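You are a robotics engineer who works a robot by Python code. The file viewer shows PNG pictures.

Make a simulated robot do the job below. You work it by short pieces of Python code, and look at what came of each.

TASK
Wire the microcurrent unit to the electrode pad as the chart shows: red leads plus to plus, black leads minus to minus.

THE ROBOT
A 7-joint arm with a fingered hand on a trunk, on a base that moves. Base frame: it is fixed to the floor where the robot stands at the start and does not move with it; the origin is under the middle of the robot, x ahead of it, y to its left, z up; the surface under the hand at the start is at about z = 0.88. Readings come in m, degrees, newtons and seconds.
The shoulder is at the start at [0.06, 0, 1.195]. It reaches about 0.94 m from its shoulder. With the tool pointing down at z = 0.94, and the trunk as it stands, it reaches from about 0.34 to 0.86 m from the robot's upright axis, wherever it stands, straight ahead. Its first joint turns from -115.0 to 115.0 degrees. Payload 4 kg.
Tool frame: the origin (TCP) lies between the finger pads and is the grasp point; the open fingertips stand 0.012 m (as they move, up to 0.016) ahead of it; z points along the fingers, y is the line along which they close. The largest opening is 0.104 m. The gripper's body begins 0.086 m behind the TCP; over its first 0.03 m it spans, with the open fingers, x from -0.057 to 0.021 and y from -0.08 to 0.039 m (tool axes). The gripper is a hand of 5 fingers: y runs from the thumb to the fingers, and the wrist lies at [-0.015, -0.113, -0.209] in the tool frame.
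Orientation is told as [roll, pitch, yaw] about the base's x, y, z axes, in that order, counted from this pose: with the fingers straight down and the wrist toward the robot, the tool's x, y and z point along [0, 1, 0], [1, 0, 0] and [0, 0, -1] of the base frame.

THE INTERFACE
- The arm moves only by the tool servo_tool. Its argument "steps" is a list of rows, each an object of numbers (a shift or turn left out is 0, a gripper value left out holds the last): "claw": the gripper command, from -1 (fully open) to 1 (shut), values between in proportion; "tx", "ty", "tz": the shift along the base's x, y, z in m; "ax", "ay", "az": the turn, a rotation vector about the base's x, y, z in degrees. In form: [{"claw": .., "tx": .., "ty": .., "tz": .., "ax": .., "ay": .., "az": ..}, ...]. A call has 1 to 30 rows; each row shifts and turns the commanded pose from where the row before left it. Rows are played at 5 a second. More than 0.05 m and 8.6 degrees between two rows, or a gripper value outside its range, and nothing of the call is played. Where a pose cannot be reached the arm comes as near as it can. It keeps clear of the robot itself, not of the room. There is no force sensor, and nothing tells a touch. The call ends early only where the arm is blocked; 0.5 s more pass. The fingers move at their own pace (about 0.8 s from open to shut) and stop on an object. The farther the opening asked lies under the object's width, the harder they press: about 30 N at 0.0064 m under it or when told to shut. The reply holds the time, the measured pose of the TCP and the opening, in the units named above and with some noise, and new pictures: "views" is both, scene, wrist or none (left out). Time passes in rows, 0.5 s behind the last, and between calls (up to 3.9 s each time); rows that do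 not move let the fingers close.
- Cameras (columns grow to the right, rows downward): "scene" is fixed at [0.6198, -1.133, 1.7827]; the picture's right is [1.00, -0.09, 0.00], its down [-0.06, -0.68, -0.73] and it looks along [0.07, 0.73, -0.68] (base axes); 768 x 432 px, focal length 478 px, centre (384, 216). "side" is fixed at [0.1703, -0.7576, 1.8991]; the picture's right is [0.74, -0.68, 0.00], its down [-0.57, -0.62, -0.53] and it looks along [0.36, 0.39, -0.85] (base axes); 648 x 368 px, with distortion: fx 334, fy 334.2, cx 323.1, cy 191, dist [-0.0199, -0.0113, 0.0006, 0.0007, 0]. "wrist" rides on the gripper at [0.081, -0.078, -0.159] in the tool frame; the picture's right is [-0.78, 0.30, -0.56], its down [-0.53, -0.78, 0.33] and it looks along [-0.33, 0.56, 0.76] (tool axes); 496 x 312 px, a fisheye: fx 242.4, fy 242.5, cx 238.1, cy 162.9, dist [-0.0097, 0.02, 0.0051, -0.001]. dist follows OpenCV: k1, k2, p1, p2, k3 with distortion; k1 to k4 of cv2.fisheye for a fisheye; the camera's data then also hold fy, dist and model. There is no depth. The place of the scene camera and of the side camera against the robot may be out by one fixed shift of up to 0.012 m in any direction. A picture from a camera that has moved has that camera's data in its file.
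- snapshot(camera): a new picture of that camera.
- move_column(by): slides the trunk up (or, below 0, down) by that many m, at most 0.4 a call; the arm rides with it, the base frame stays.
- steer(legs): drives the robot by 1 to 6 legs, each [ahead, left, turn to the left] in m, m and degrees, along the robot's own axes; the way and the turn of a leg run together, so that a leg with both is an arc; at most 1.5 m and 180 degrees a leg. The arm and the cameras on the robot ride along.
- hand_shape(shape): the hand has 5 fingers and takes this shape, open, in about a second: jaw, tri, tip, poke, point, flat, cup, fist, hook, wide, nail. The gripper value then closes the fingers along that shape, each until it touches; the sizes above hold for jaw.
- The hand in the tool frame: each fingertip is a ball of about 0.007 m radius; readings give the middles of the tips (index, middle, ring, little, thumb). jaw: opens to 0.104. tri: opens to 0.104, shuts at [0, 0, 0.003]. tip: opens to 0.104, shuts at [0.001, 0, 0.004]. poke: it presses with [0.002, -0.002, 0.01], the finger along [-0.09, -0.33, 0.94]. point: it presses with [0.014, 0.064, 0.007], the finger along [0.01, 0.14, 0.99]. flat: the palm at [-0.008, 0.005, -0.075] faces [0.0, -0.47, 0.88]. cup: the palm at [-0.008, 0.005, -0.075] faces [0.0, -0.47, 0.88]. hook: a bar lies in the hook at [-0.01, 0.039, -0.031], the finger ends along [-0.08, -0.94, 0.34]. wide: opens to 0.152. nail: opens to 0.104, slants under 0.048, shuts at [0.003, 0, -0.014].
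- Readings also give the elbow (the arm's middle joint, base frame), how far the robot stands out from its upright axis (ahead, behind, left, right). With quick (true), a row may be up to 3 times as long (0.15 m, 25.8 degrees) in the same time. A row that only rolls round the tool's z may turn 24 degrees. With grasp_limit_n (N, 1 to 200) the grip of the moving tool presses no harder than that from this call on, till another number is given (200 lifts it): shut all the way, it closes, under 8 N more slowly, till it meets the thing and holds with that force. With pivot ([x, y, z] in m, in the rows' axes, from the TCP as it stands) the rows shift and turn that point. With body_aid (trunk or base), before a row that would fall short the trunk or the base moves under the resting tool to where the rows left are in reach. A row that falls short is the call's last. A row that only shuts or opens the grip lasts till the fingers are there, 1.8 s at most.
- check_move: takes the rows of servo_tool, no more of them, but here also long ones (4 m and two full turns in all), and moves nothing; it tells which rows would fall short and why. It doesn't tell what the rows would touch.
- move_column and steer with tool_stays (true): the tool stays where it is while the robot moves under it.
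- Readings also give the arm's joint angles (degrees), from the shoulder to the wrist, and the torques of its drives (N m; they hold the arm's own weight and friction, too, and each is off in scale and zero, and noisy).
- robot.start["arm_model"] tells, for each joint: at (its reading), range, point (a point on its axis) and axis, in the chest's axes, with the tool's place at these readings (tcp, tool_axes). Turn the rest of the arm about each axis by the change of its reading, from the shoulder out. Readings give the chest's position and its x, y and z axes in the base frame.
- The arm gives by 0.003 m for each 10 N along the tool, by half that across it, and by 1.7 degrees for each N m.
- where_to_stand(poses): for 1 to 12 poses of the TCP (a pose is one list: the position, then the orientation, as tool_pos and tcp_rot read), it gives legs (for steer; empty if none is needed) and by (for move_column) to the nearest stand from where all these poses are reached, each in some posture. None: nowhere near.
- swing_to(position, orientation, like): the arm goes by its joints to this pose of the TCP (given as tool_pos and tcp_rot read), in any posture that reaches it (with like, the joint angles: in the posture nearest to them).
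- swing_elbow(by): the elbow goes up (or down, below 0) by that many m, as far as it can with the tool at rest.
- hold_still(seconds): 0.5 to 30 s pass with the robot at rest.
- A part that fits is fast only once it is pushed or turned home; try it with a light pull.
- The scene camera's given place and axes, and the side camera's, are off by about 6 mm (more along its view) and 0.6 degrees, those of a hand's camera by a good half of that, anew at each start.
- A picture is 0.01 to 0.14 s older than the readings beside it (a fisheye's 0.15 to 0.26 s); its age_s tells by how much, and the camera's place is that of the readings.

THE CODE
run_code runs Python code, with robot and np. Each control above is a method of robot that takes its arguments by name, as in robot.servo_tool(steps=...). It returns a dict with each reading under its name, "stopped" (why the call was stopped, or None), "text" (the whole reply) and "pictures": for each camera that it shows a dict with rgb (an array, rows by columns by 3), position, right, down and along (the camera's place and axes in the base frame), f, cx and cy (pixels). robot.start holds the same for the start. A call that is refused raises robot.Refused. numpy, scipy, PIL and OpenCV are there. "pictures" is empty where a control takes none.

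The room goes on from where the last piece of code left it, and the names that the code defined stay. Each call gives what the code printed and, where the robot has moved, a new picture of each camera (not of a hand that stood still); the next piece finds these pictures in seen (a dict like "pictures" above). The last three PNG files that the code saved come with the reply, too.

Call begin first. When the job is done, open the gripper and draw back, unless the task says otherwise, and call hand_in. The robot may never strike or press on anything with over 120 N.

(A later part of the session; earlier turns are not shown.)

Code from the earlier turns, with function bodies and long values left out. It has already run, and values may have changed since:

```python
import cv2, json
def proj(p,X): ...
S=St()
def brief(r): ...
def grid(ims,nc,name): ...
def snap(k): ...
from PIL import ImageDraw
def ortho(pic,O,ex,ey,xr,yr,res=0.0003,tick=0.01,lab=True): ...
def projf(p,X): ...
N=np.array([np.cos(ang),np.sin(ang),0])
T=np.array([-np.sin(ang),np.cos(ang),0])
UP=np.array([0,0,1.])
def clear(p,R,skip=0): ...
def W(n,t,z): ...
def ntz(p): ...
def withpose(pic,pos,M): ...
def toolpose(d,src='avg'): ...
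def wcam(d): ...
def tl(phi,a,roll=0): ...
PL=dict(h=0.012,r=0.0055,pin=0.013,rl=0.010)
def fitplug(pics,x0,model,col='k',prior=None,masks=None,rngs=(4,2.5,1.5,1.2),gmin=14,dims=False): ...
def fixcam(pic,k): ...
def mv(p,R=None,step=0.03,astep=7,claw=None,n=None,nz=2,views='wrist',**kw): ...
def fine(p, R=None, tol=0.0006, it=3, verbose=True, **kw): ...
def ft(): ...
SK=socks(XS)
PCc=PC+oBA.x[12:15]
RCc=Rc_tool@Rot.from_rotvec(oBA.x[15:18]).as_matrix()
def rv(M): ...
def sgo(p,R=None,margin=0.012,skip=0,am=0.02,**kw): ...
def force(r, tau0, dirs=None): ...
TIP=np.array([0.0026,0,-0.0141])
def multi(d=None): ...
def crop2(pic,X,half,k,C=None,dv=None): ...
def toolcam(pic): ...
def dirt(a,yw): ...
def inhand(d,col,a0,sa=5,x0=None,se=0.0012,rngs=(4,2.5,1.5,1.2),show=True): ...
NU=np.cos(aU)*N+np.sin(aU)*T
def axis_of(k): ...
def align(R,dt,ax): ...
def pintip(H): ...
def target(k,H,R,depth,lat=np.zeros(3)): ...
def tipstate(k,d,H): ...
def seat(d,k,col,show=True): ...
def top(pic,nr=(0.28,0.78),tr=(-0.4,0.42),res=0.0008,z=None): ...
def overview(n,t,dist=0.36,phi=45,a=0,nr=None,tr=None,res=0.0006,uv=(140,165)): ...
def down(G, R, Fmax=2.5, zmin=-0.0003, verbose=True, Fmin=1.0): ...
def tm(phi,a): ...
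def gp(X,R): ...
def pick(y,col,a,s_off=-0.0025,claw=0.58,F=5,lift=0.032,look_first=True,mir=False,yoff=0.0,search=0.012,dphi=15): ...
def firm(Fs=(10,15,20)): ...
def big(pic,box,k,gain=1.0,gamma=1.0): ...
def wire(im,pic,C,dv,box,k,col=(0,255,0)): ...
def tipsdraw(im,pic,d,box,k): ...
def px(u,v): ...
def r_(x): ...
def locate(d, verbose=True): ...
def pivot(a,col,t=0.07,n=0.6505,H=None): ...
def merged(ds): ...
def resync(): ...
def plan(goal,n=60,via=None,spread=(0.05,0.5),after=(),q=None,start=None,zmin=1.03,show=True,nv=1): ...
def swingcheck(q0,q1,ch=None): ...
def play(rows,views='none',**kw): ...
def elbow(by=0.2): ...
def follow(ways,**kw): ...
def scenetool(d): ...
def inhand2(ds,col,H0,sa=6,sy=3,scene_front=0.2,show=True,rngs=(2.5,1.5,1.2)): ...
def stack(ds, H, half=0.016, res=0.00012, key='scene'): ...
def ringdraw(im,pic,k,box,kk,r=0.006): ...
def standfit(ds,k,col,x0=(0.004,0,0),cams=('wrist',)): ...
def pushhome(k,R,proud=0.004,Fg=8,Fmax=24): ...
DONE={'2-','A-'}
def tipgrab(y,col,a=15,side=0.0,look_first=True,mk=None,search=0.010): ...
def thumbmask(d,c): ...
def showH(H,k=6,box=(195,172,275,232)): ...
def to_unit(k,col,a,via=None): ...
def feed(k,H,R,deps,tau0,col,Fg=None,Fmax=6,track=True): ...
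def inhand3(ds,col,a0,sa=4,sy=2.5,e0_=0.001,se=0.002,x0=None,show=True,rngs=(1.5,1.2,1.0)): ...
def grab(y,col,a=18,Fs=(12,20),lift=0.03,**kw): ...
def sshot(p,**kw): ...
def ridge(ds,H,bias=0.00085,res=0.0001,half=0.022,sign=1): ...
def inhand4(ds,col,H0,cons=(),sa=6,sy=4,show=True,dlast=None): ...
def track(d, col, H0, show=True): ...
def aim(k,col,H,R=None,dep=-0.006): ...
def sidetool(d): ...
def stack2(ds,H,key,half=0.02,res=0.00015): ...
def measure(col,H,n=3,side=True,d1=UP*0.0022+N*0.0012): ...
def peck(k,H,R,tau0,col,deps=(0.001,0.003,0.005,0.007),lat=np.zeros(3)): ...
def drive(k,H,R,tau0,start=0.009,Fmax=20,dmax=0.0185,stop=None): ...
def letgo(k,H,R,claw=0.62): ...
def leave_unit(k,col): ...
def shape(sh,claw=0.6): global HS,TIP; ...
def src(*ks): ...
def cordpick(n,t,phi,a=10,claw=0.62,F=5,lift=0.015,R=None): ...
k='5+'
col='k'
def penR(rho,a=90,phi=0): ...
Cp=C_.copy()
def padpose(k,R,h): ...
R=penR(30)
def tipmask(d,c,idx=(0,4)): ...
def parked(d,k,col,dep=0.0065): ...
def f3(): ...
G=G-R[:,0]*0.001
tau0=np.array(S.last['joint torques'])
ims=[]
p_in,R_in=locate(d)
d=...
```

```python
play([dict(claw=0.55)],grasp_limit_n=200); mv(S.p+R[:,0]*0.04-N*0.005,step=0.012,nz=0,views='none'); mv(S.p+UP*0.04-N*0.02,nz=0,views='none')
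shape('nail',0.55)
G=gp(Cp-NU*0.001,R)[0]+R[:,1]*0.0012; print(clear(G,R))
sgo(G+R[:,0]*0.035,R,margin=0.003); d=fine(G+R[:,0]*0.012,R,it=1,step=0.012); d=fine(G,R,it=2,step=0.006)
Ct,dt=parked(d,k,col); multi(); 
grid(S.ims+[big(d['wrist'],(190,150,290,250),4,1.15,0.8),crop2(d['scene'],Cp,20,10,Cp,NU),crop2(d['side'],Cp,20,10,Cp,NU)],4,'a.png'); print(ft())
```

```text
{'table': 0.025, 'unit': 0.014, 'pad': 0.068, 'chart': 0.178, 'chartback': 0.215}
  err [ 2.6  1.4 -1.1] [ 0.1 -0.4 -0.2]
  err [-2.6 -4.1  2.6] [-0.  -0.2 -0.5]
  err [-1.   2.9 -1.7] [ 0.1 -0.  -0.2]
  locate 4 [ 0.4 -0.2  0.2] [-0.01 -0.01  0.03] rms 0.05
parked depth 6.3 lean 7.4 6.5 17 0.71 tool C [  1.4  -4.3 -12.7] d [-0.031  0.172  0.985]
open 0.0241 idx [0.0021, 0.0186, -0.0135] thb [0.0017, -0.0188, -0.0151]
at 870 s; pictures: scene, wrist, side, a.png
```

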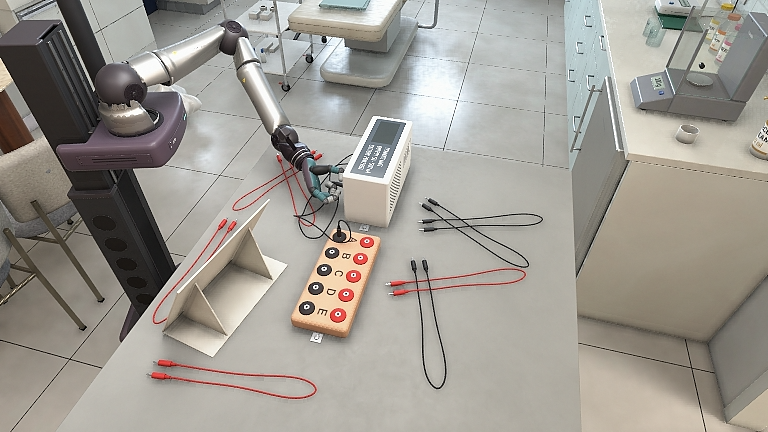

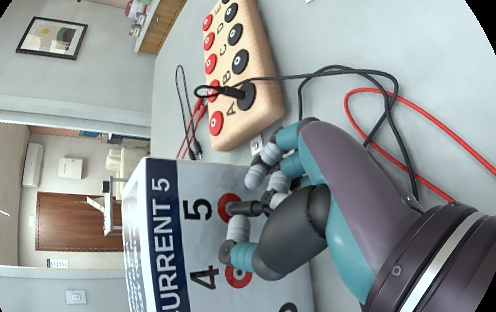

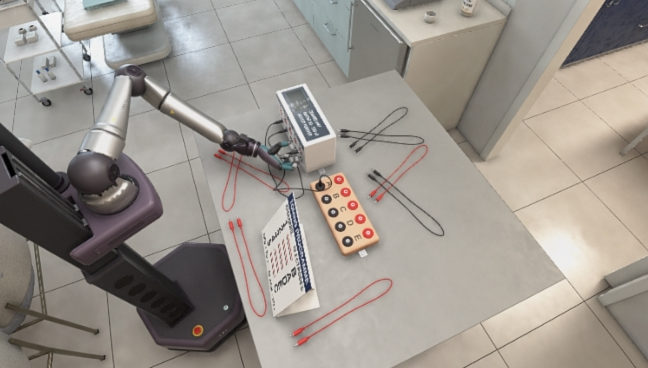

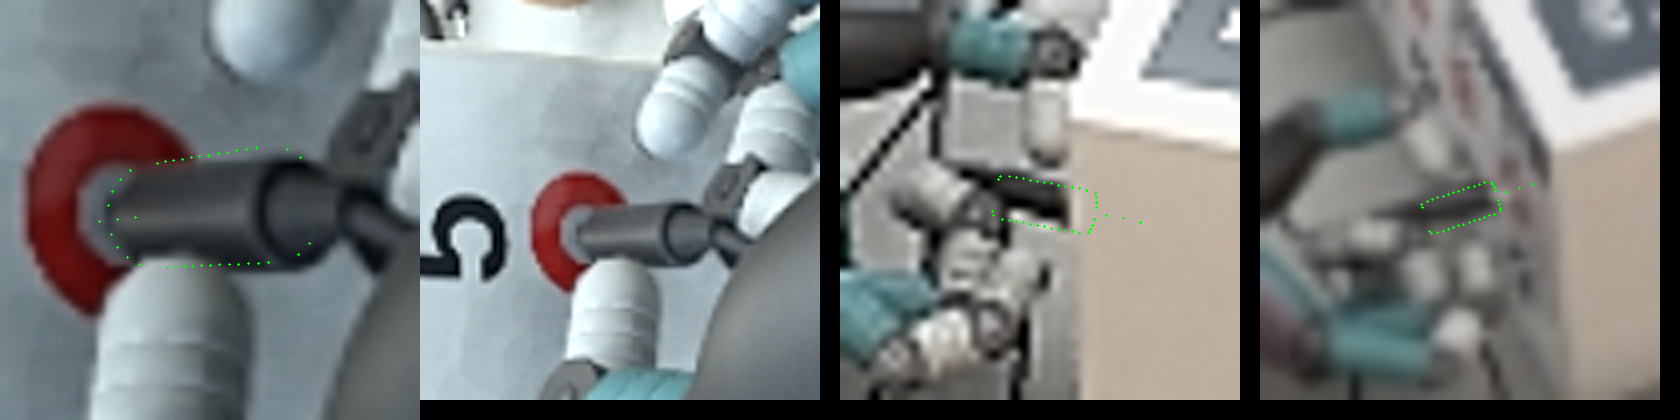

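```python
def fine2(p,R=None,tol=0.0008,it=6,g=0.55,verbose=True,**kw):
    if R is None: R=S.R
    p=np.array(p,float); d=mv(p+S.off,R,**kw); lg=[]
    for i in range(it):
        e=p-toolpose(d)[0]; lg.append(str((ntz(e)*1e3).round(1)))
        if np.linalg.norm(e)<tol or i==it-1: break
        S.off=np.clip(S.off+e*g,-0.007,0.007); d=mv(p+S.off,R,nz=1)
    if verbose: print('  err',' '.join(lg))
    return d
def parked(d,k,col,dep=0.0065,cams=('wrist','side'),sd=0.004):
    p,R=locate(d,False); c=withpose(d['wrist'],p+R@PCc,R@RCc); ax=axis_of(k); u,v=(N,T) if k[0].isalpha() else (T,UP)
    def m(x):
        dv=ax-u*x[1]-v*x[2]; dv/=np.linalg.norm(dv); return SK[k]+dv*(x[0]-PL['pin']-PL['h'])+u*x[3]+v*x[4],dv
    mk=(thumbmask if S.shape=='nail' else tipmask)(d,toolcam(d['wrist'])); best=None
    for dp in (dep-0.003,dep,dep+0.003):
      for l1,l2 in ((0,0),(0.08,0),(-0.08,0),(0,0.08),(0,-0.08)):
        x,n,e,_=fitplug([c],[dp,l1,l2,0,0],m,col,prior=lambda x:np.array([(x[0]-dep)/sd,x[1]/0.08,x[2]/0.08,x[3]/0.0004,x[4]/0.0004]),masks=[mk],rngs=(2,1.5,1.2),gmin=9)
        if n>10 and (best is None or e-0.02*n<best[0]): best=(e-0.02*n,x,n,e)
    _,x,n,e=best; C,dv=m(x); print('parked depth %.1f lean %.1f %.1f'%(x[0]*1e3,np.degrees(x[1]),np.degrees(x[2])),n,round(e,2),'tool C',(R.T@(C-p)*1e3).round(1),'d',(R.T@dv).round(3)); S.ims=[crop2(c,C,30,7,C,dv)]; S.Cw,S.dw=C,dv
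    return R.T@(C-p),R.T@dv
Ct,dt=parked(S.d,k,col,dep=0.005)
d=S.d; grid(S.ims+[crop2(d['scene'],S.Cw,20,10,S.Cw,S.dw),crop2(d['side'],S.Cw,20,10,S.Cw,S.dw)],3,'a.png'); print(ntz(G-toolpose(d)[0])*1e3, S.off)
```

```text
parked depth 6.1 lean 8.8 1.7 22 0.23 tool C [ -0.1  -4.3 -12.9] d [0.054 0.151 0.987]
[ 0.6307  0.2636 -0.0906] [-0.0046  0.0008 -0.0004]
at 870 s; pictures: a.png
```

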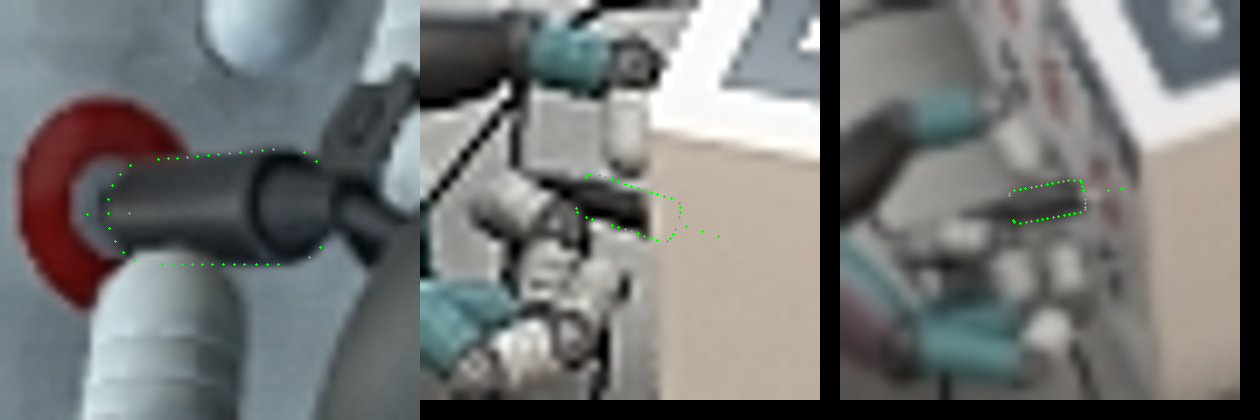

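```python
print(S.last['fingertips'])
G=toolpose(S.d)[0]+R@np.array([Ct[0]-0.003,(Ct[1]+0.002)*0.5,Ct[2]+0.0125]); d=fine2(G,R,step=0.004); Ct,dt=parked(d,k,col,dep=0.006); ims=S.ims; tau0=np.array(S.last['joint torques'])
if abs(Ct[0]-0.003)<0.0013:
    play([dict(claw=1)],grasp_limit_n=5); d=mv(S.p,nz=0); print(f3(),ntz(force(S.last,tau0)).round(1)); Ct,dt=parked(d,k,col,dep=0.006); ims+=S.ims; print(S.last['fingertips'])
grid(ims,3,'a.png')
```

```text
[[0.0021, 0.0186, -0.0135], [-0.009, -0.0041, -0.047], [-0.0246, -0.0075, -0.0543], [-0.0355, -0.0081, -0.0613], [0.0017, -0.0188, -0.0151]]
  err [ 0.7 -0.6 -0.3] [ 0.9 -0.2 -0.2] [ 0.6 -0.3 -0.1]
parked depth 1.7 lean -7.4 -11.9 20 0.66 tool C [  5.4   4.8 -15.8] d [ 0.115 -0.206  0.972]
at 872 s; pictures: scene, wrist, side, a.png
```

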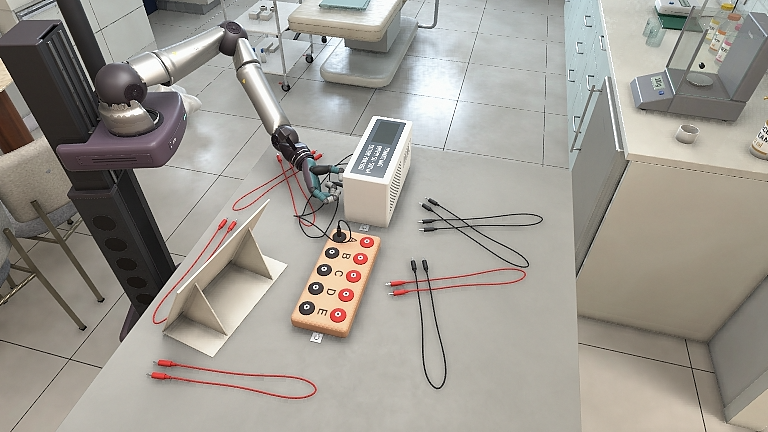

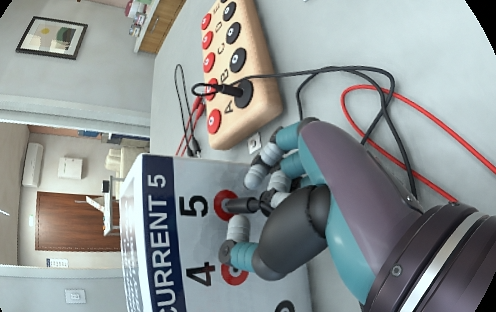

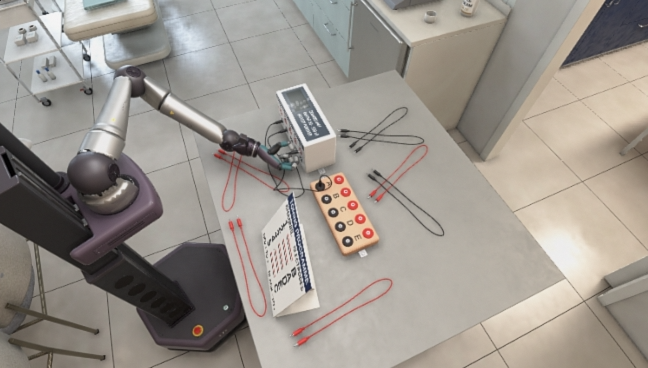

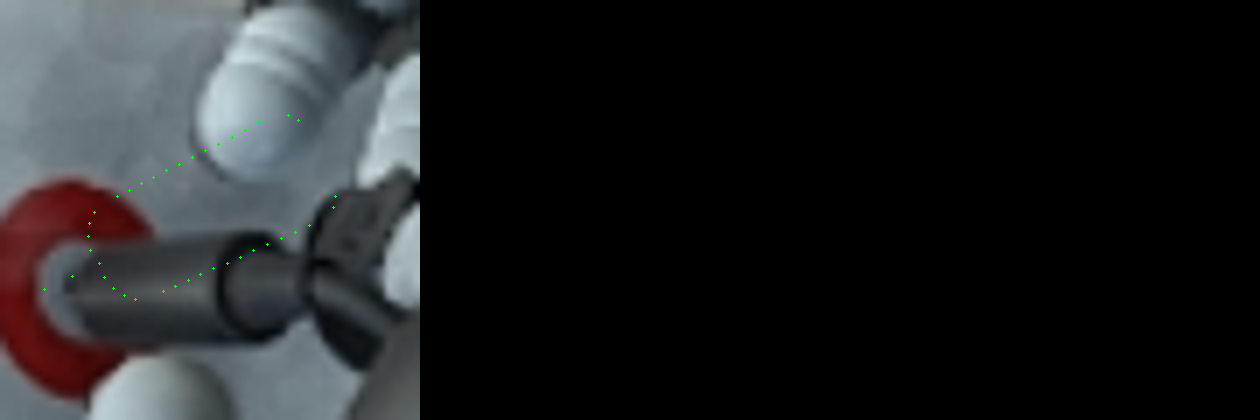

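```python
ims=[]
play([dict(claw=1)],grasp_limit_n=5); d=mv(S.p,nz=0); print(f3(),ntz(force(S.last,tau0)).round(1)); ims.append(big(d['wrist'],(200,165,290,245),5,1.15,0.8))
if S.last['opening']>0.005:
    for F in (12,20):
        play([dict(claw=1.0)]*2,grasp_limit_n=F); d=mv(S.p,nz=0); print(f3(),ntz(force(S.last,tau0)).round(1)); ims.append(big(d['wrist'],(200,165,290,245),5,1.15,0.8))
grid(ims,3,'a.png')
```

```text
open 5.8 idx [  2.9   9.3 -11.4] mid [ -8.4  -3.2 -55.9] thb [  3.  -14.2 -15.3] [-1.6 -1.9 -1.1]
open 4.7 idx [  8.5   7.6 -12.1] mid [ -9.2  -2.1 -57.8] thb [  0.5 -13.1 -14.5] [ 0.2 -2.9 -2.5]
open 3.1 idx [  2.2   8.9 -11.7] mid [ -9.2  -2.1 -57.8] thb [  3.  -12.5 -15.2] [ 0.  -4.6 -1.5]
at 876 s; pictures: scene, wrist, side, a.png
```

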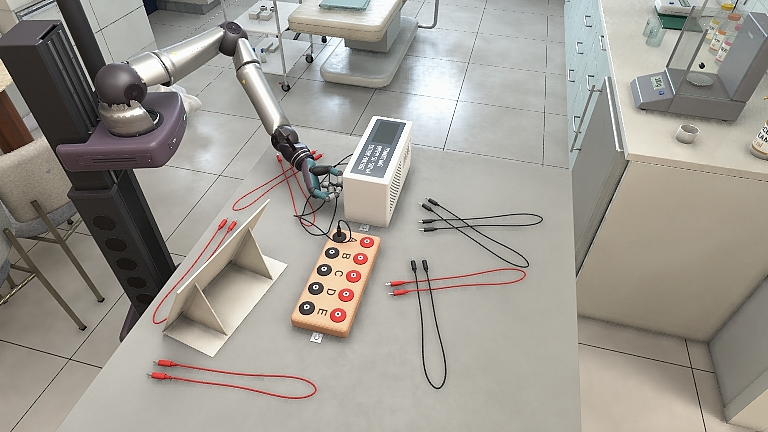

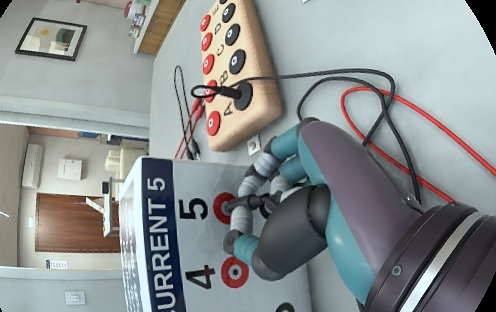

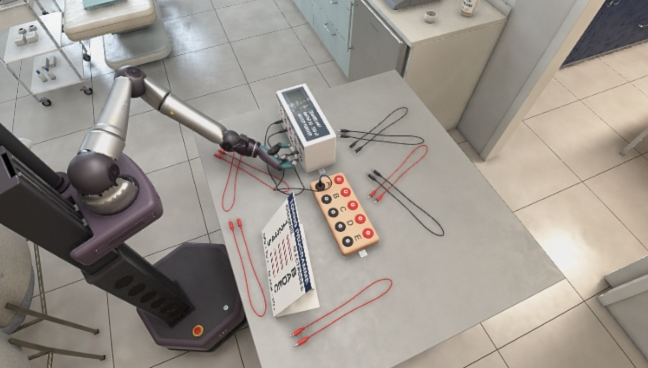

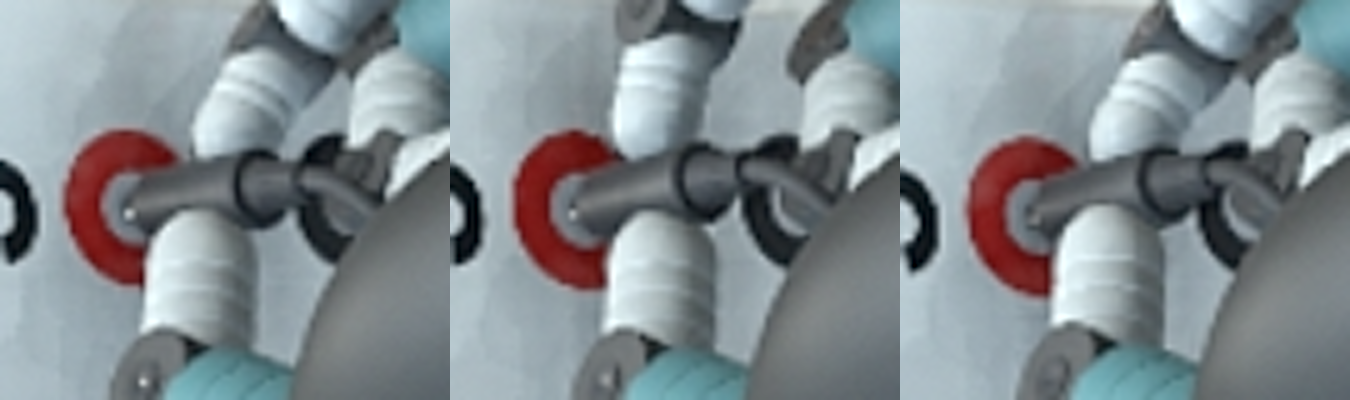

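```python
ims=[]; p_in=toolpose(S.d)[0]
d=mv(S.p-T*0.001-NU*0.003,nz=0); print(f3(),ntz(force(S.last,tau0)).round(1),(ntz(toolpose(d)[0]-p_in)*1e3).round(1)); ims.append(big(d['wrist'],(200,165,290,245),4,1.15,0.8))
for i in range(3):
    d=mv(S.p-NU*0.004,nz=0); print(f3(),ntz(force(S.last,tau0)).round(1),(ntz(toolpose(d)[0]-p_in)*1e3).round(1)); ims.append(big(d['wrist'],(200,165,290,245),4,1.15,0.8))
    if S.last['opening']<0.002: break
grid(ims,4,'a.png')
```

```text
open 2.9 idx [  3.1   9.2 -11.8] mid [ -9.2  -2.1 -57.8] thb [  3.  -12.5 -15.2] [ 3.2 -3.6 -2.2] [-1.2 -0.8  0.5]
open 2.6 idx [  3.1   8.7 -11. ] mid [ -9.2  -2.1 -57.8] thb [  3.  -12.5 -15.2] [-1.9 -0.9  0.1] [-6.5  0.9 -0.6]
open 2.6 idx [  3.1   8.7 -11. ] mid [ -9.2  -2.1 -57.8] thb [  3.  -12.5 -15.2] [ 2.9 -0.7 -0.9] [-9.9  0.7 -1. ]
open 2.6 idx [  3.1   8.7 -11. ] mid [ -9.2  -2.1 -57.8] thb [  3.  -12.5 -15.2] [ 1.6 -0.6 -0.5] [-13.9   0.9  -0.5]
at 880 s; pictures: scene, wrist, side, a.png
```

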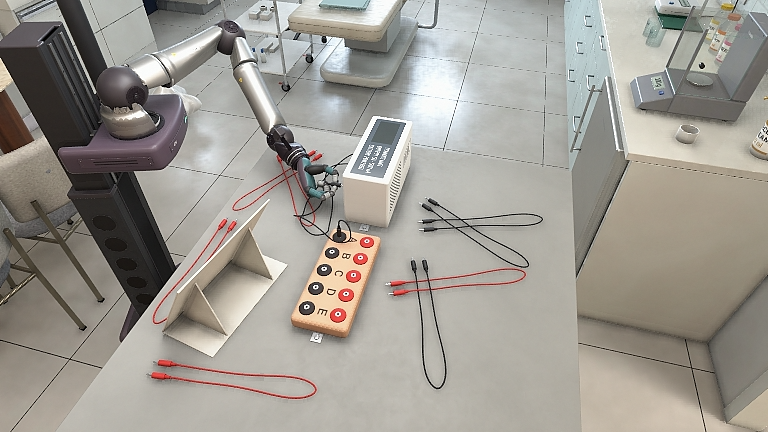

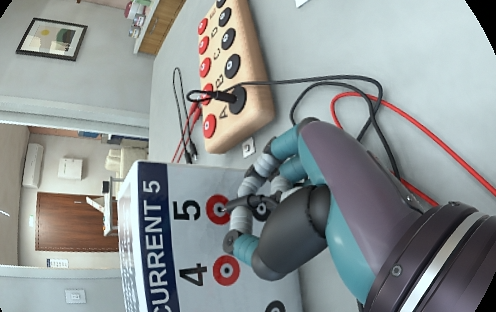

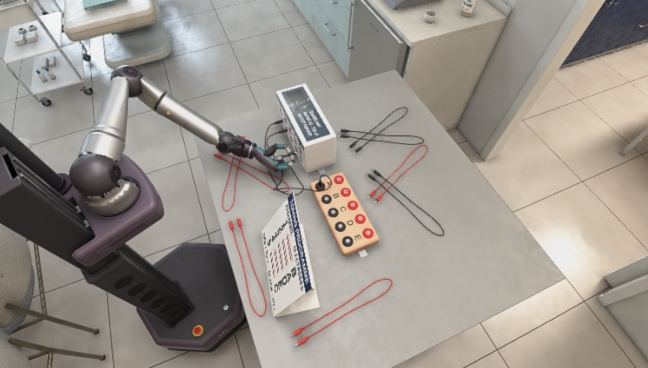

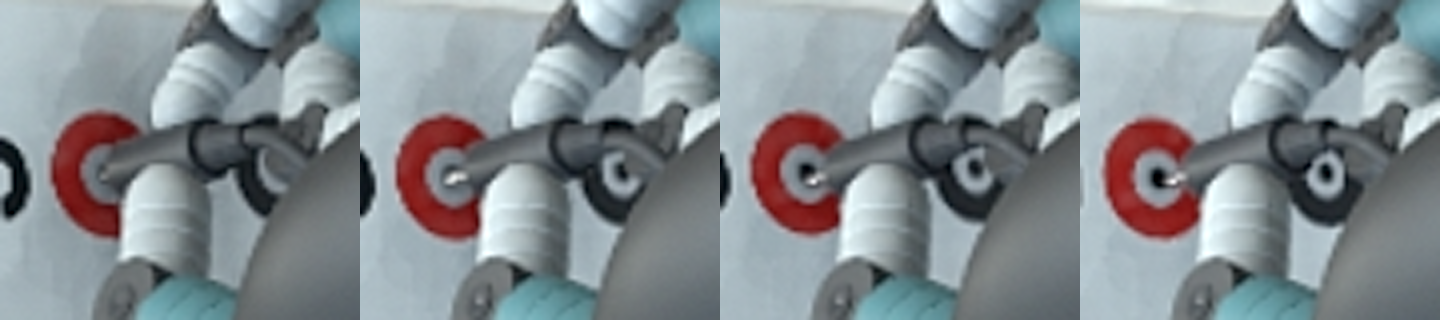

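```python
k='B-'; Rp=tl(30,0)
mv(S.p-NU*0.025,step=0.012,nz=0,views='none')
Rm=cv2.Rodrigues(rv(Rp@R.T)*0.5)[0]@R
sgo(*gp(W(0.575,-0.04,1.01),Rm),margin=0.003,step=0.02,astep=6); print(f3())
sgo(*gp(W(0.61,-0.135,1.0),Rp),margin=0.003,step=0.02,astep=6); print(f3())
d=sshot(S.p); d['side']=fixcam(snap('side'),'side'); p,Rr=toolpose(d); X=p+Rr@(TIP+[0,0,0.01])
grid([big(d['wrist'],(200,165,290,245),5,1.15,0.8),crop2(d['scene'],X,20,10),crop2(d['side'],X,20,10)],3,'a.png'); brief(S.last)
```

```text
open 2.6 idx [  3.1   8.7 -11. ] mid [ -9.2  -2.1 -57.8] thb [  3.  -12.5 -15.2]
open 2.2 idx [  3.1   8.7 -11. ] mid [ -9.2  -2.1 -57.8] thb [  3.  -12.5 -15.2]
t 887.1 pos [ 0.5337 -0.3302  0.984 ] rot [0.1, 0.2, -79.2] open 0.0022 q [11.8, 46.3, -21.4, 91.6, -34.4, 25.8, 84.2] stop None
at 887 s; pictures: scene, wrist, side, a.png
```

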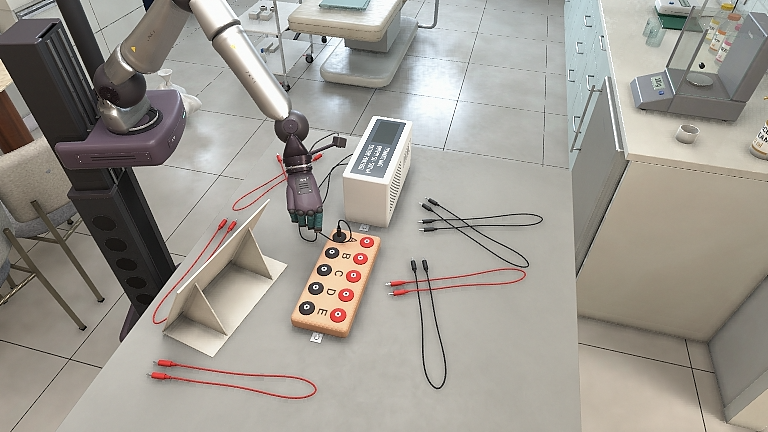

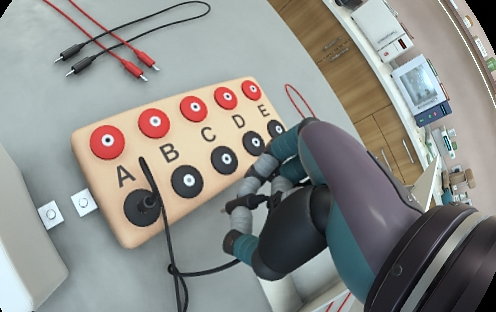

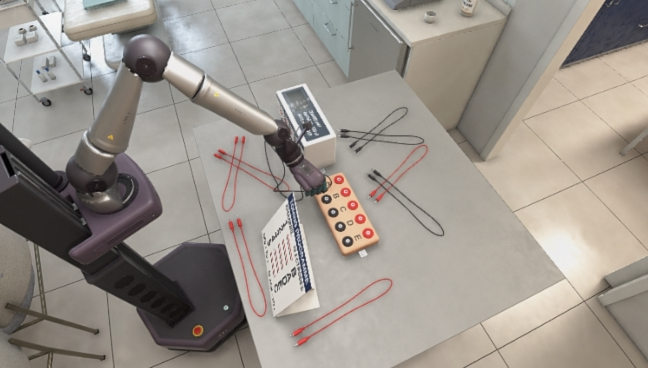

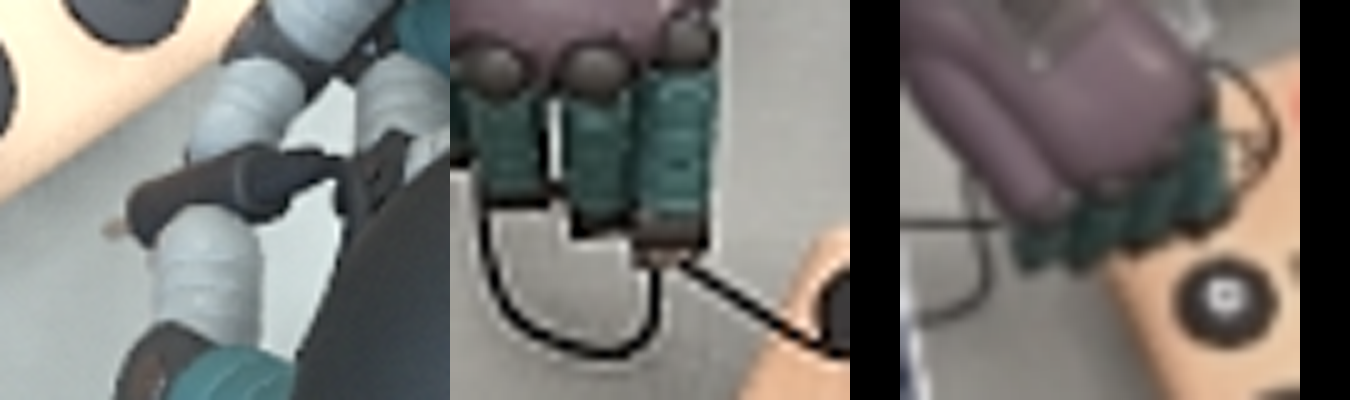

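```python
def penfit(ds,col,H0=None,cons=(),tipuv=None,show=True,sa=8,sy=6):
    d=merged(ds); f=np.array(d['r']['fingertips']); mid=(f[0]+f[4])/2; c=toolcam(d['wrist']); mask=thumbmask(d,c)
    model=lambda x:(x[:3],dirt(x[3],x[4]),PL['h']*x[5],PL['r']*x[5])
    def prior(x):
        dv=dirt(x[3],x[4]); e=mid-x[:3]; e=e-dv*(e@dv)
        o=[e[0]/0.0012,e[1]/0.0008,(x[3]-90)/sa,x[4]/sy,(x[5]-1.0)/0.02,(x[2]-mid[2])/0.006]+[((x[:3]+dv*s_)@ex-v)/sg for s_,ex,v,sg in cons]
        if tipuv is not None: o+=list((projf(c,x[:3]+dv*(PL['h']+PL['pin']-0.001))[0]-tipuv)/0.35)
        return np.array(o)
    best=None
    starts=[np.r_[H0['C'],np.degrees(np.arctan2(H0['d'][2],H0['d'][0])),np.degrees(np.arcsin(H0['d'][1])),1.0]] if H0 is not None else [np.r_[mid+dirt(a,yw)*s_,a,yw,1.0] for a in (82,90,98) for yw in (-8,0,8) for s_ in (-0.002,0.002)]
    for x0 in starts:
        x,n,e,_=fitplug([c],x0,model,col,prior=prior,masks=[mask],rngs=(2,1.2,1.0),gmin=9); sc=n*(e**2/0.09)+np.sum(prior(x)**2)-2.5*n
        if n>8 and (best is None or sc<best[0]): best=(sc,x,n,e)
    _,x,n,e=best; C,dv=model(x)[:2]
    if show: print('pen C',(C*1e3).round(1),'a %.1f yaw %.1f sc %.3f n %d rms %.2f'%(x[3],x[4],x[5],n,e),'tip',(1e3*(C+dv*(PL['h']+PL['pin']))).round(1),prior(x).round(1))
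    return dict(C=C,d=dv,x=x,n=n,e=e,cam=c,sc=x[5])
H=penfit([d],col); i0=showH(H,5,(200,165,290,245))
sgo(*gp(W(0.625,-0.135,0.995),tl(-15,0)),margin=0.003); ds=[]
p0=S.p.copy()
for i in range(3): ds.append(sshot(p0+(UP*0.0022+N*0.0012)*(i-1),nz=2 if i==0 else 1))
H=penfit(ds,col); grid([i0,showH(H,5,(200,165,290,245)),stack2(ds,H,'scene')],3,'a.png'); print(f3())
```

```text
pen C [  3.1  -2.1 -10.7] a 88.0 yaw -2.0 sc 1.003 n 22 rms 0.11 tip [ 4. -3. 16.] [ 0.   0.2 -0.2 -0.3  0.1  0.4]
pen C [  3.3  -2.1 -11.1] a 85.1 yaw -4.6 sc 1.001 n 25 rms 0.16 tip [ 5.6 -4.3 15.5] [-0.   0.1 -0.6 -0.8  0.1  0.3]
open 2.2 idx [  3.1   8.7 -11. ] mid [ -9.2  -2.1 -57.8] thb [  3.  -12.5 -15.2]
at 891 s; pictures: scene, wrist, side, a.png
```

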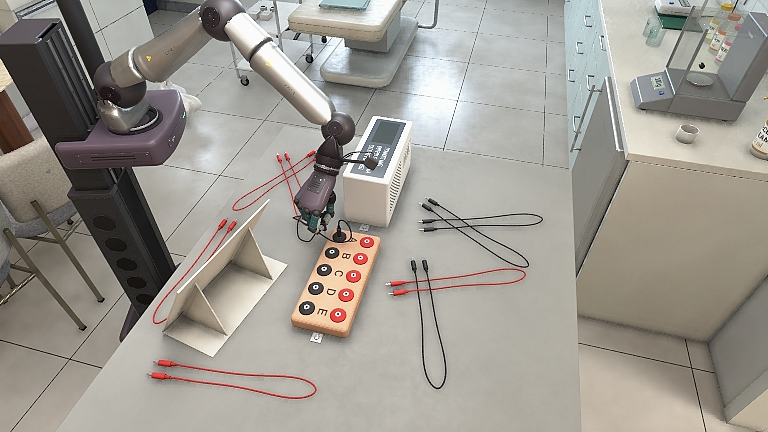

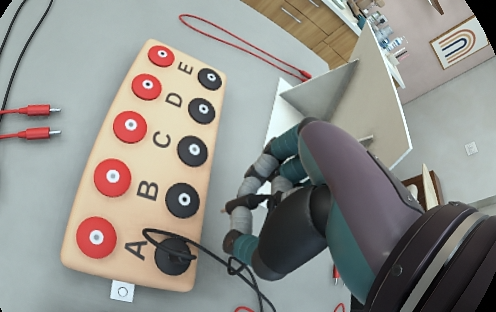

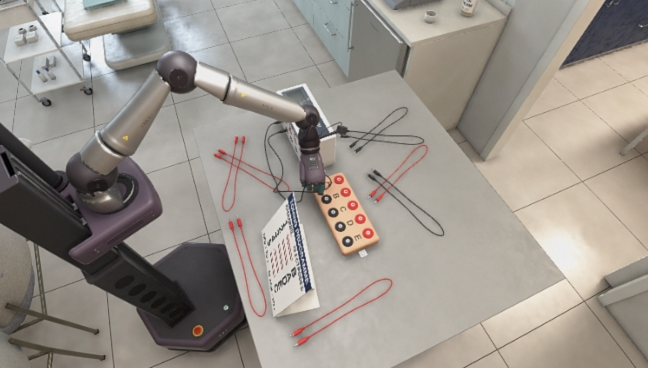

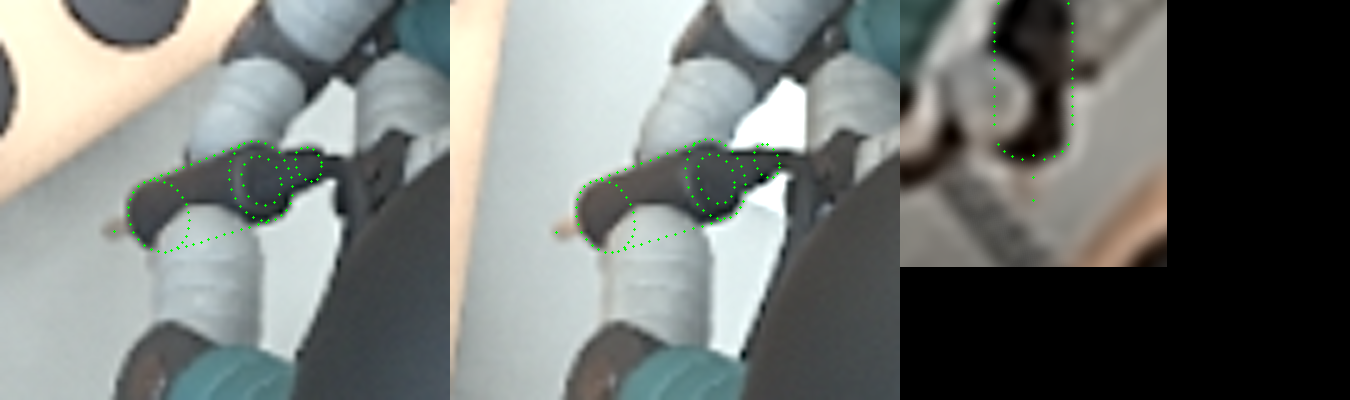

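```python
H=penfit(ds,col,tipuv=np.array([222.5,210.5]))
def ltip(k,d,H,v=False):
    p,R=locate(d,v); return p+R@pintip(H)-SK[k]
def padview(k,d,H,kk=7):
    p,R=locate(d,False); c=withpose(d['wrist'],p+R@PCc,R@RCc); box=(200,185,265,235); im=big(d['wrist'],box,kk,1.1,0.8); dr=ImageDraw.Draw(im)
    for X,cl in ((SK[k],(0,160,255)),(p+R@(pintip(H)-H['d']*0.001),(0,255,0))):
        u,v=(proj(c,X)[0]+0.5-box[:2])*kk; dr.ellipse([u-2,v-2,u+2,v+2],fill=cl)
    return im
def hover(k,H,R,h,tol=0.0006,it=4):
    d=mv(target(k,H,R,-h)+S.off,R,step=0.012); lg=[]
    for i in range(it):
        e=UP*h-ltip(k,d,H); lg.append(str((ntz(e)*1e3).round(1)))
        if np.linalg.norm(e[:2])<tol and abs(e[2])<0.0015 or i==it-1: break
        S.off=np.clip(S.off+0.6*e,-0.007,0.007); d=mv(target(k,H,R,-h)+S.off,R)
    print('hover err',' '.join(lg)); return d
R=align(tl(25,0),H['d'],-UP); print(clear(target(k,H,R,0.014),R))
sgo(target(k,H,R,-0.035)-N*0.01,R,margin=0.003); S.off=np.zeros(3); d=hover(k,H,R,0.012,it=2); ims=[padview(k,d,H)]
d=hover(k,H,R,0.005); ims.append(padview(k,d,H)); grid(ims,2,'a.png'); print(f3())
```

```text
pen C [  3.2  -2.  -10.4] a 88.1 yaw -1.5 sc 1.011 n 23 rms 0.17 tip [ 4.  -2.7 16.3] [-0.   0.1 -0.2 -0.3  0.6  0.4 -0.4  0.5]
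{'table': 0.049, 'unit': 0.035, 'pad': 0.009, 'chart': 0.079, 'chartback': 0.081}
hover err [-3.2 -1.7 -1.9] [-2.8 -0.7  1.6]
hover err [-1.7 -1.1  0.9] [-0.7 -0.8  2. ] [-0.8  0.2  0.7] [-0.  -0.2 -0.7]
open 2.2 idx [  3.1   8.7 -11. ] mid [ -9.2  -2.1 -57.8] thb [  3.  -12.5 -15.2]
at 898 s; pictures: scene, wrist, side, a.png
```

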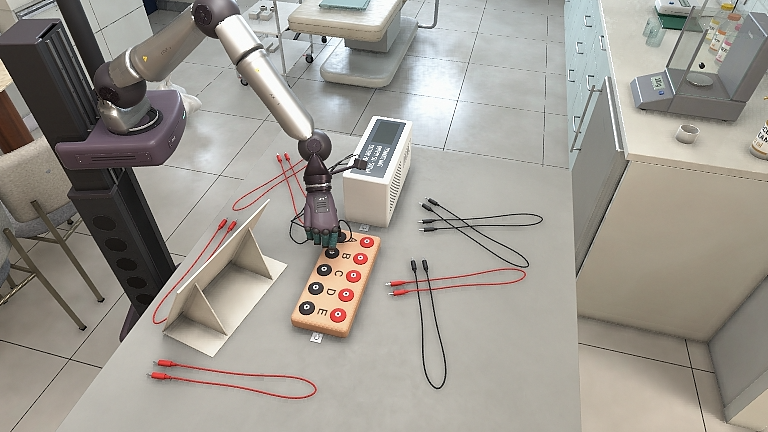

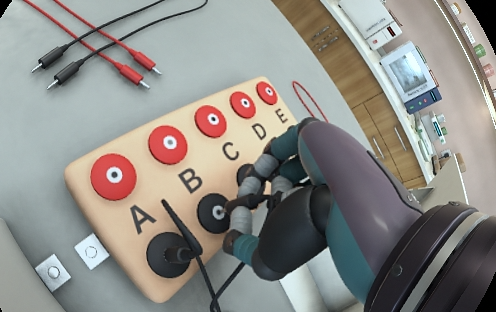

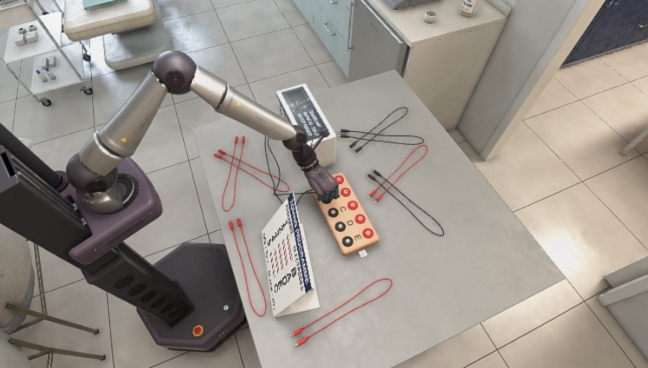

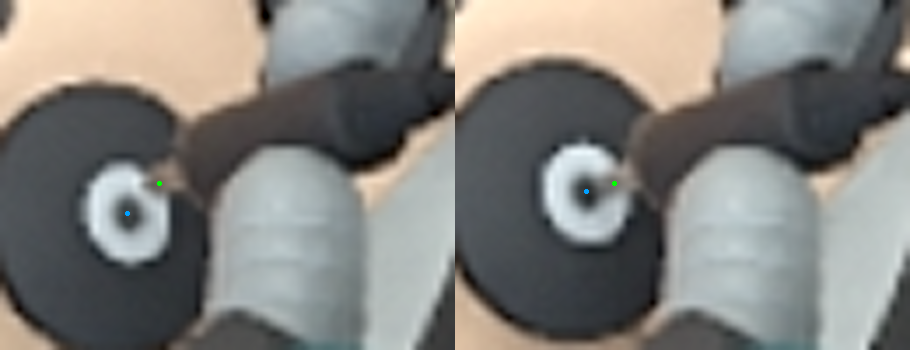

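```python
def padin(k,H,R,Fmax=13,Fpeck=4.0,dmax=0.0175,start=-0.002,tau0=None):
    tau0=np.array(S.last['joint torques']) if tau0 is None else tau0; S.tau0=tau0; dep=start; ims=[]
    while dep<0.03:
        d=mv(target(k,H,R,dep)+S.off,nz=1); F=force(S.last,tau0); e=ltip(k,d,H); z=-e[2]; f=F[2]; ims.append(padview(k,d,H,5))
        print('dep %.0f z %.1f lat %s F %s'%(dep*1e3,z*1e3,(ntz(e)[:2]*1e3).round(1),ntz(F).round(1)),'open',S.last['opening']); S.z=z
        if (z<0.003 and f>Fpeck) or f>Fmax or z>dmax or np.linalg.norm(F[:2])>7: break
        S.off[:2]-=np.clip(e[:2],-0.001,0.001)*0.4
        dep+=0.002
    S.dep=dep; grid(ims[-8:],4,'a.png'); return d
d=padin(k,H,R)
```

```text
dep -2 z -4.4 lat [-0.4  0.2] F [-0.9  0.4  0.8] open 0.0022
dep 0 z -2.3 lat [-0.2  0.2] F [-0.7  0.2  0.7] open 0.0022
dep 2 z -0.7 lat [-0.2  0.1] F [-1.1  0.7  1.3] open 0.0022
dep 4 z 1.0 lat [-0.1  0.1] F [-1.4  0.2  2.5] open 0.0022
dep 6 z 3.3 lat [-0.2 -0.7] F [-1.6 -0.1  4.2] open 0.0022
dep 8 z 6.0 lat [-0.1 -0.7] F [-1.2 -1.   4.2] open 0.0022
dep 10 z 7.7 lat [ 0.3 -0.3] F [-1.3 -1.7  5.6] open 0.0022
dep 12 z 8.3 lat [ 0.2 -0.4] F [-0.7 -2.8  7.4] open 0.0023
dep 14 z 9.2 lat [ 0.3 -0.1] F [-0.7 -3.   7.9] open 0.0028
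dep 16 z 10.9 lat [ 0.7 -0. ] F [-1.9 -2.2  8.5] open 0.003
dep 18 z 12.9 lat [ 0.5 -0. ] F [-2.1 -1.6  8.3] open 0.003
dep 20 z 14.7 lat [ 0.5 -0. ] F [-2.1 -1.7 10.9] open 0.0031
dep 22 z 14.8 lat [0.5 0. ] F [-1.1 -1.6 12.5] open 0.0031
dep 24 z 14.9 lat [0.4 0. ] F [-2.1 -2.5 15.4] open 0.0032
at 911 s; pictures: scene, wrist, side, a.png
```

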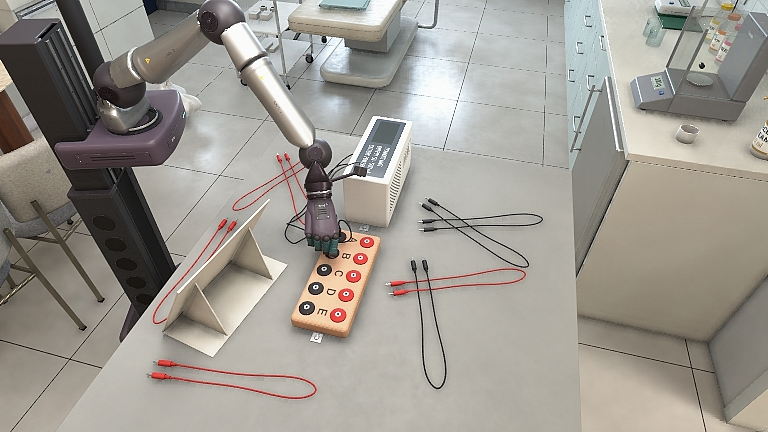

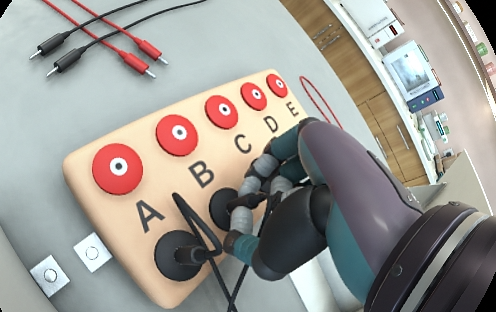

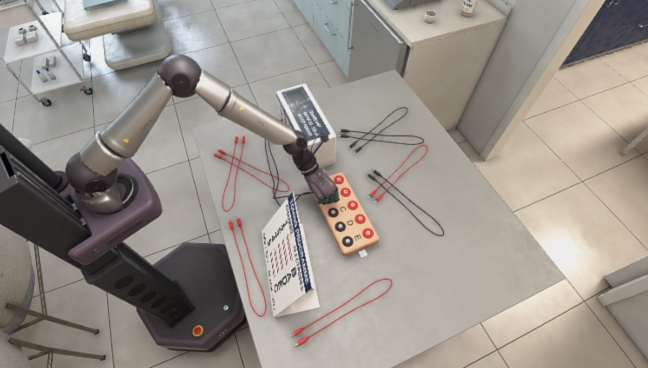

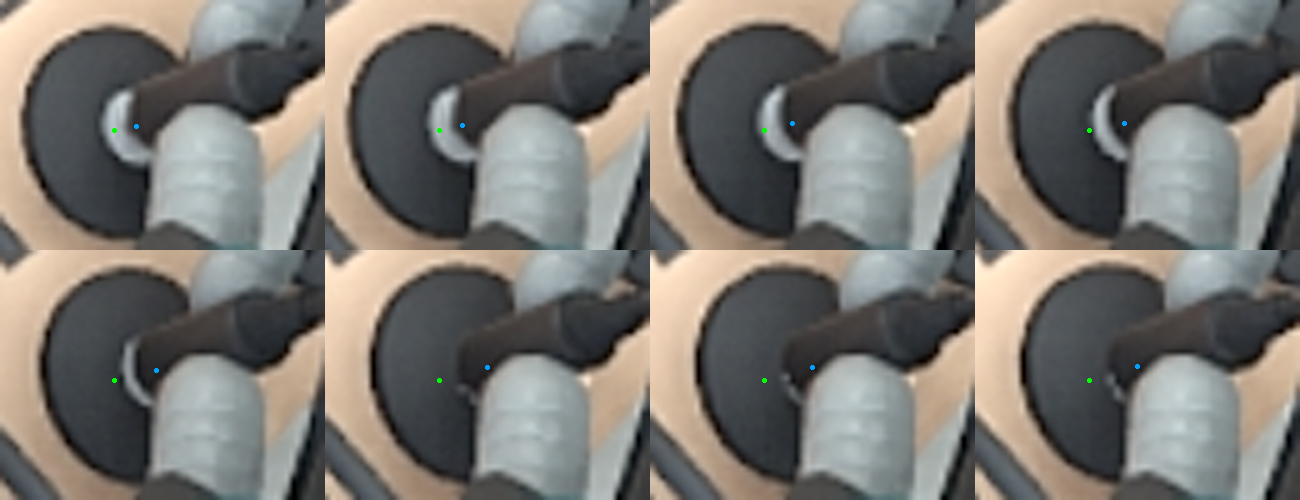

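```python
def padleave(k,H,R,col,side=0.0):
    mv(target(k,H,R,S.dep-0.0075)+S.off,nz=0,views='none'); play([dict(claw=0.55)],grasp_limit_n=200)
    mv(S.p+UP*0.03,step=0.01,nz=0,views='none'); d=mv(S.p+UP*0.04+R[:,0]*side,step=0.012); DONE.add(k); return d
d=padleave(k,H,R,col); d=multi(); 
grid([crop2(wcam(d),SK[k]+UP*0.015,45,5),crop2(d['scene'],SK[k]+UP*0.015,45,5),crop2(d['side'],SK[k]+UP*0.015,30,7)],3,'a.png')
```

```text
at 915 s; pictures: scene, wrist, side, a.png
```

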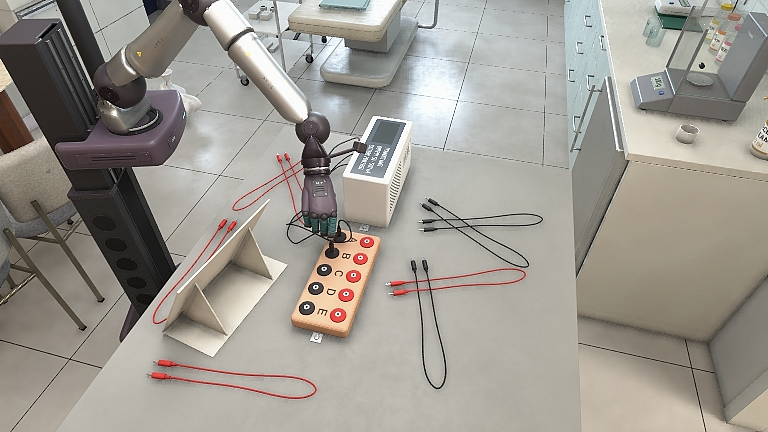

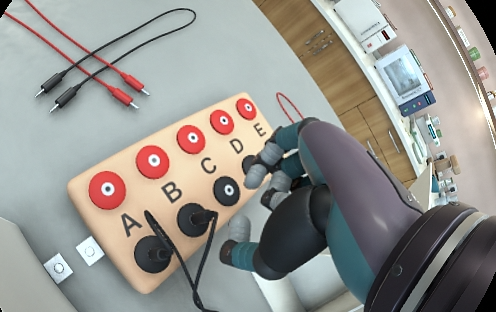

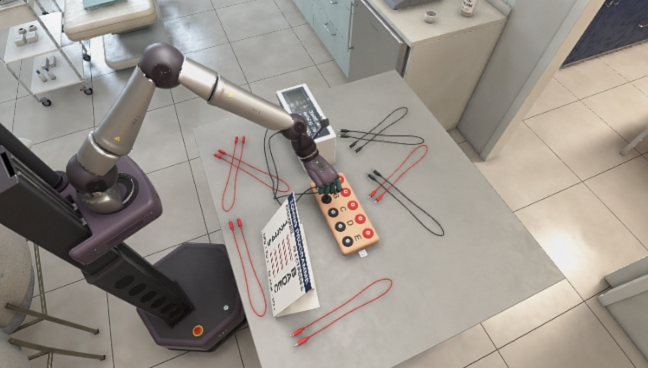

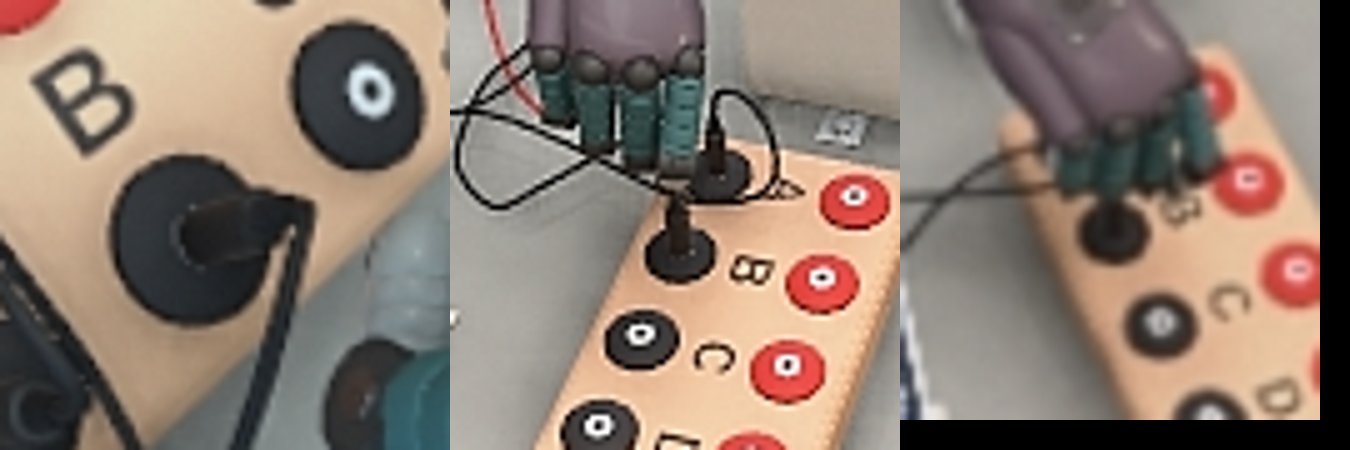

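```python
sgo(S.p+UP*0.1-N*0.04)
im=overview(0.47,0.12,dist=0.42,phi=45,a=5,nr=(0.27,0.76),tr=(-0.25,0.42),res=0.0007); im.save('a.png')
print(S.last['text'][:1500])
multi(); d=S.d
ortho(d['scene'],W(0,0,0),N,-T,(-0.8,2.2),(-2.4,0.6),0.004,tick=0.2).save('b.png')
```

```text
time: 920.7
tool_pos: [0.3616, -0.0068, 1.1101]
tcp_rot: [5.0, 0.2, -64.2]
opening: 0.0245
shape: nail
fingertips: [[0.0024, 0.0195, -0.0142], [-0.0084, -0.0034, -0.0471], [-0.0254, -0.0067, -0.0557], [-0.0351, -0.0085, -0.062], [0.0034, -0.0198, -0.0155]]
joint angles: [-31.5, -5.1, -11.3, 135.3, -49.4, 52.8, 118.2]
joint torques: [0.08, -3.53, 0.76, -6.09, -0.69, 0.19, -0.09]
elbow: [0.0341, -0.0175, 1.5438]
joints allow a turn about the tool's z of: [170.0, -50.0]
trunk travel left (down, up): [-0.775, 0.215]
robot x, y, heading: [0.0017, 0.0011, 0.0]
stands out: [0.395, 0.276, 0.276, 0.276]
chest position: [0.0, 0.0014, 1.1953]
chest axes: [[1.0, 0.0, -0.0004], [0.0, 1.0, -0.0007], [0.0004, 0.0007, 1.0]]
at 921 s; pictures: scene, wrist, side, a.png, b.png
```

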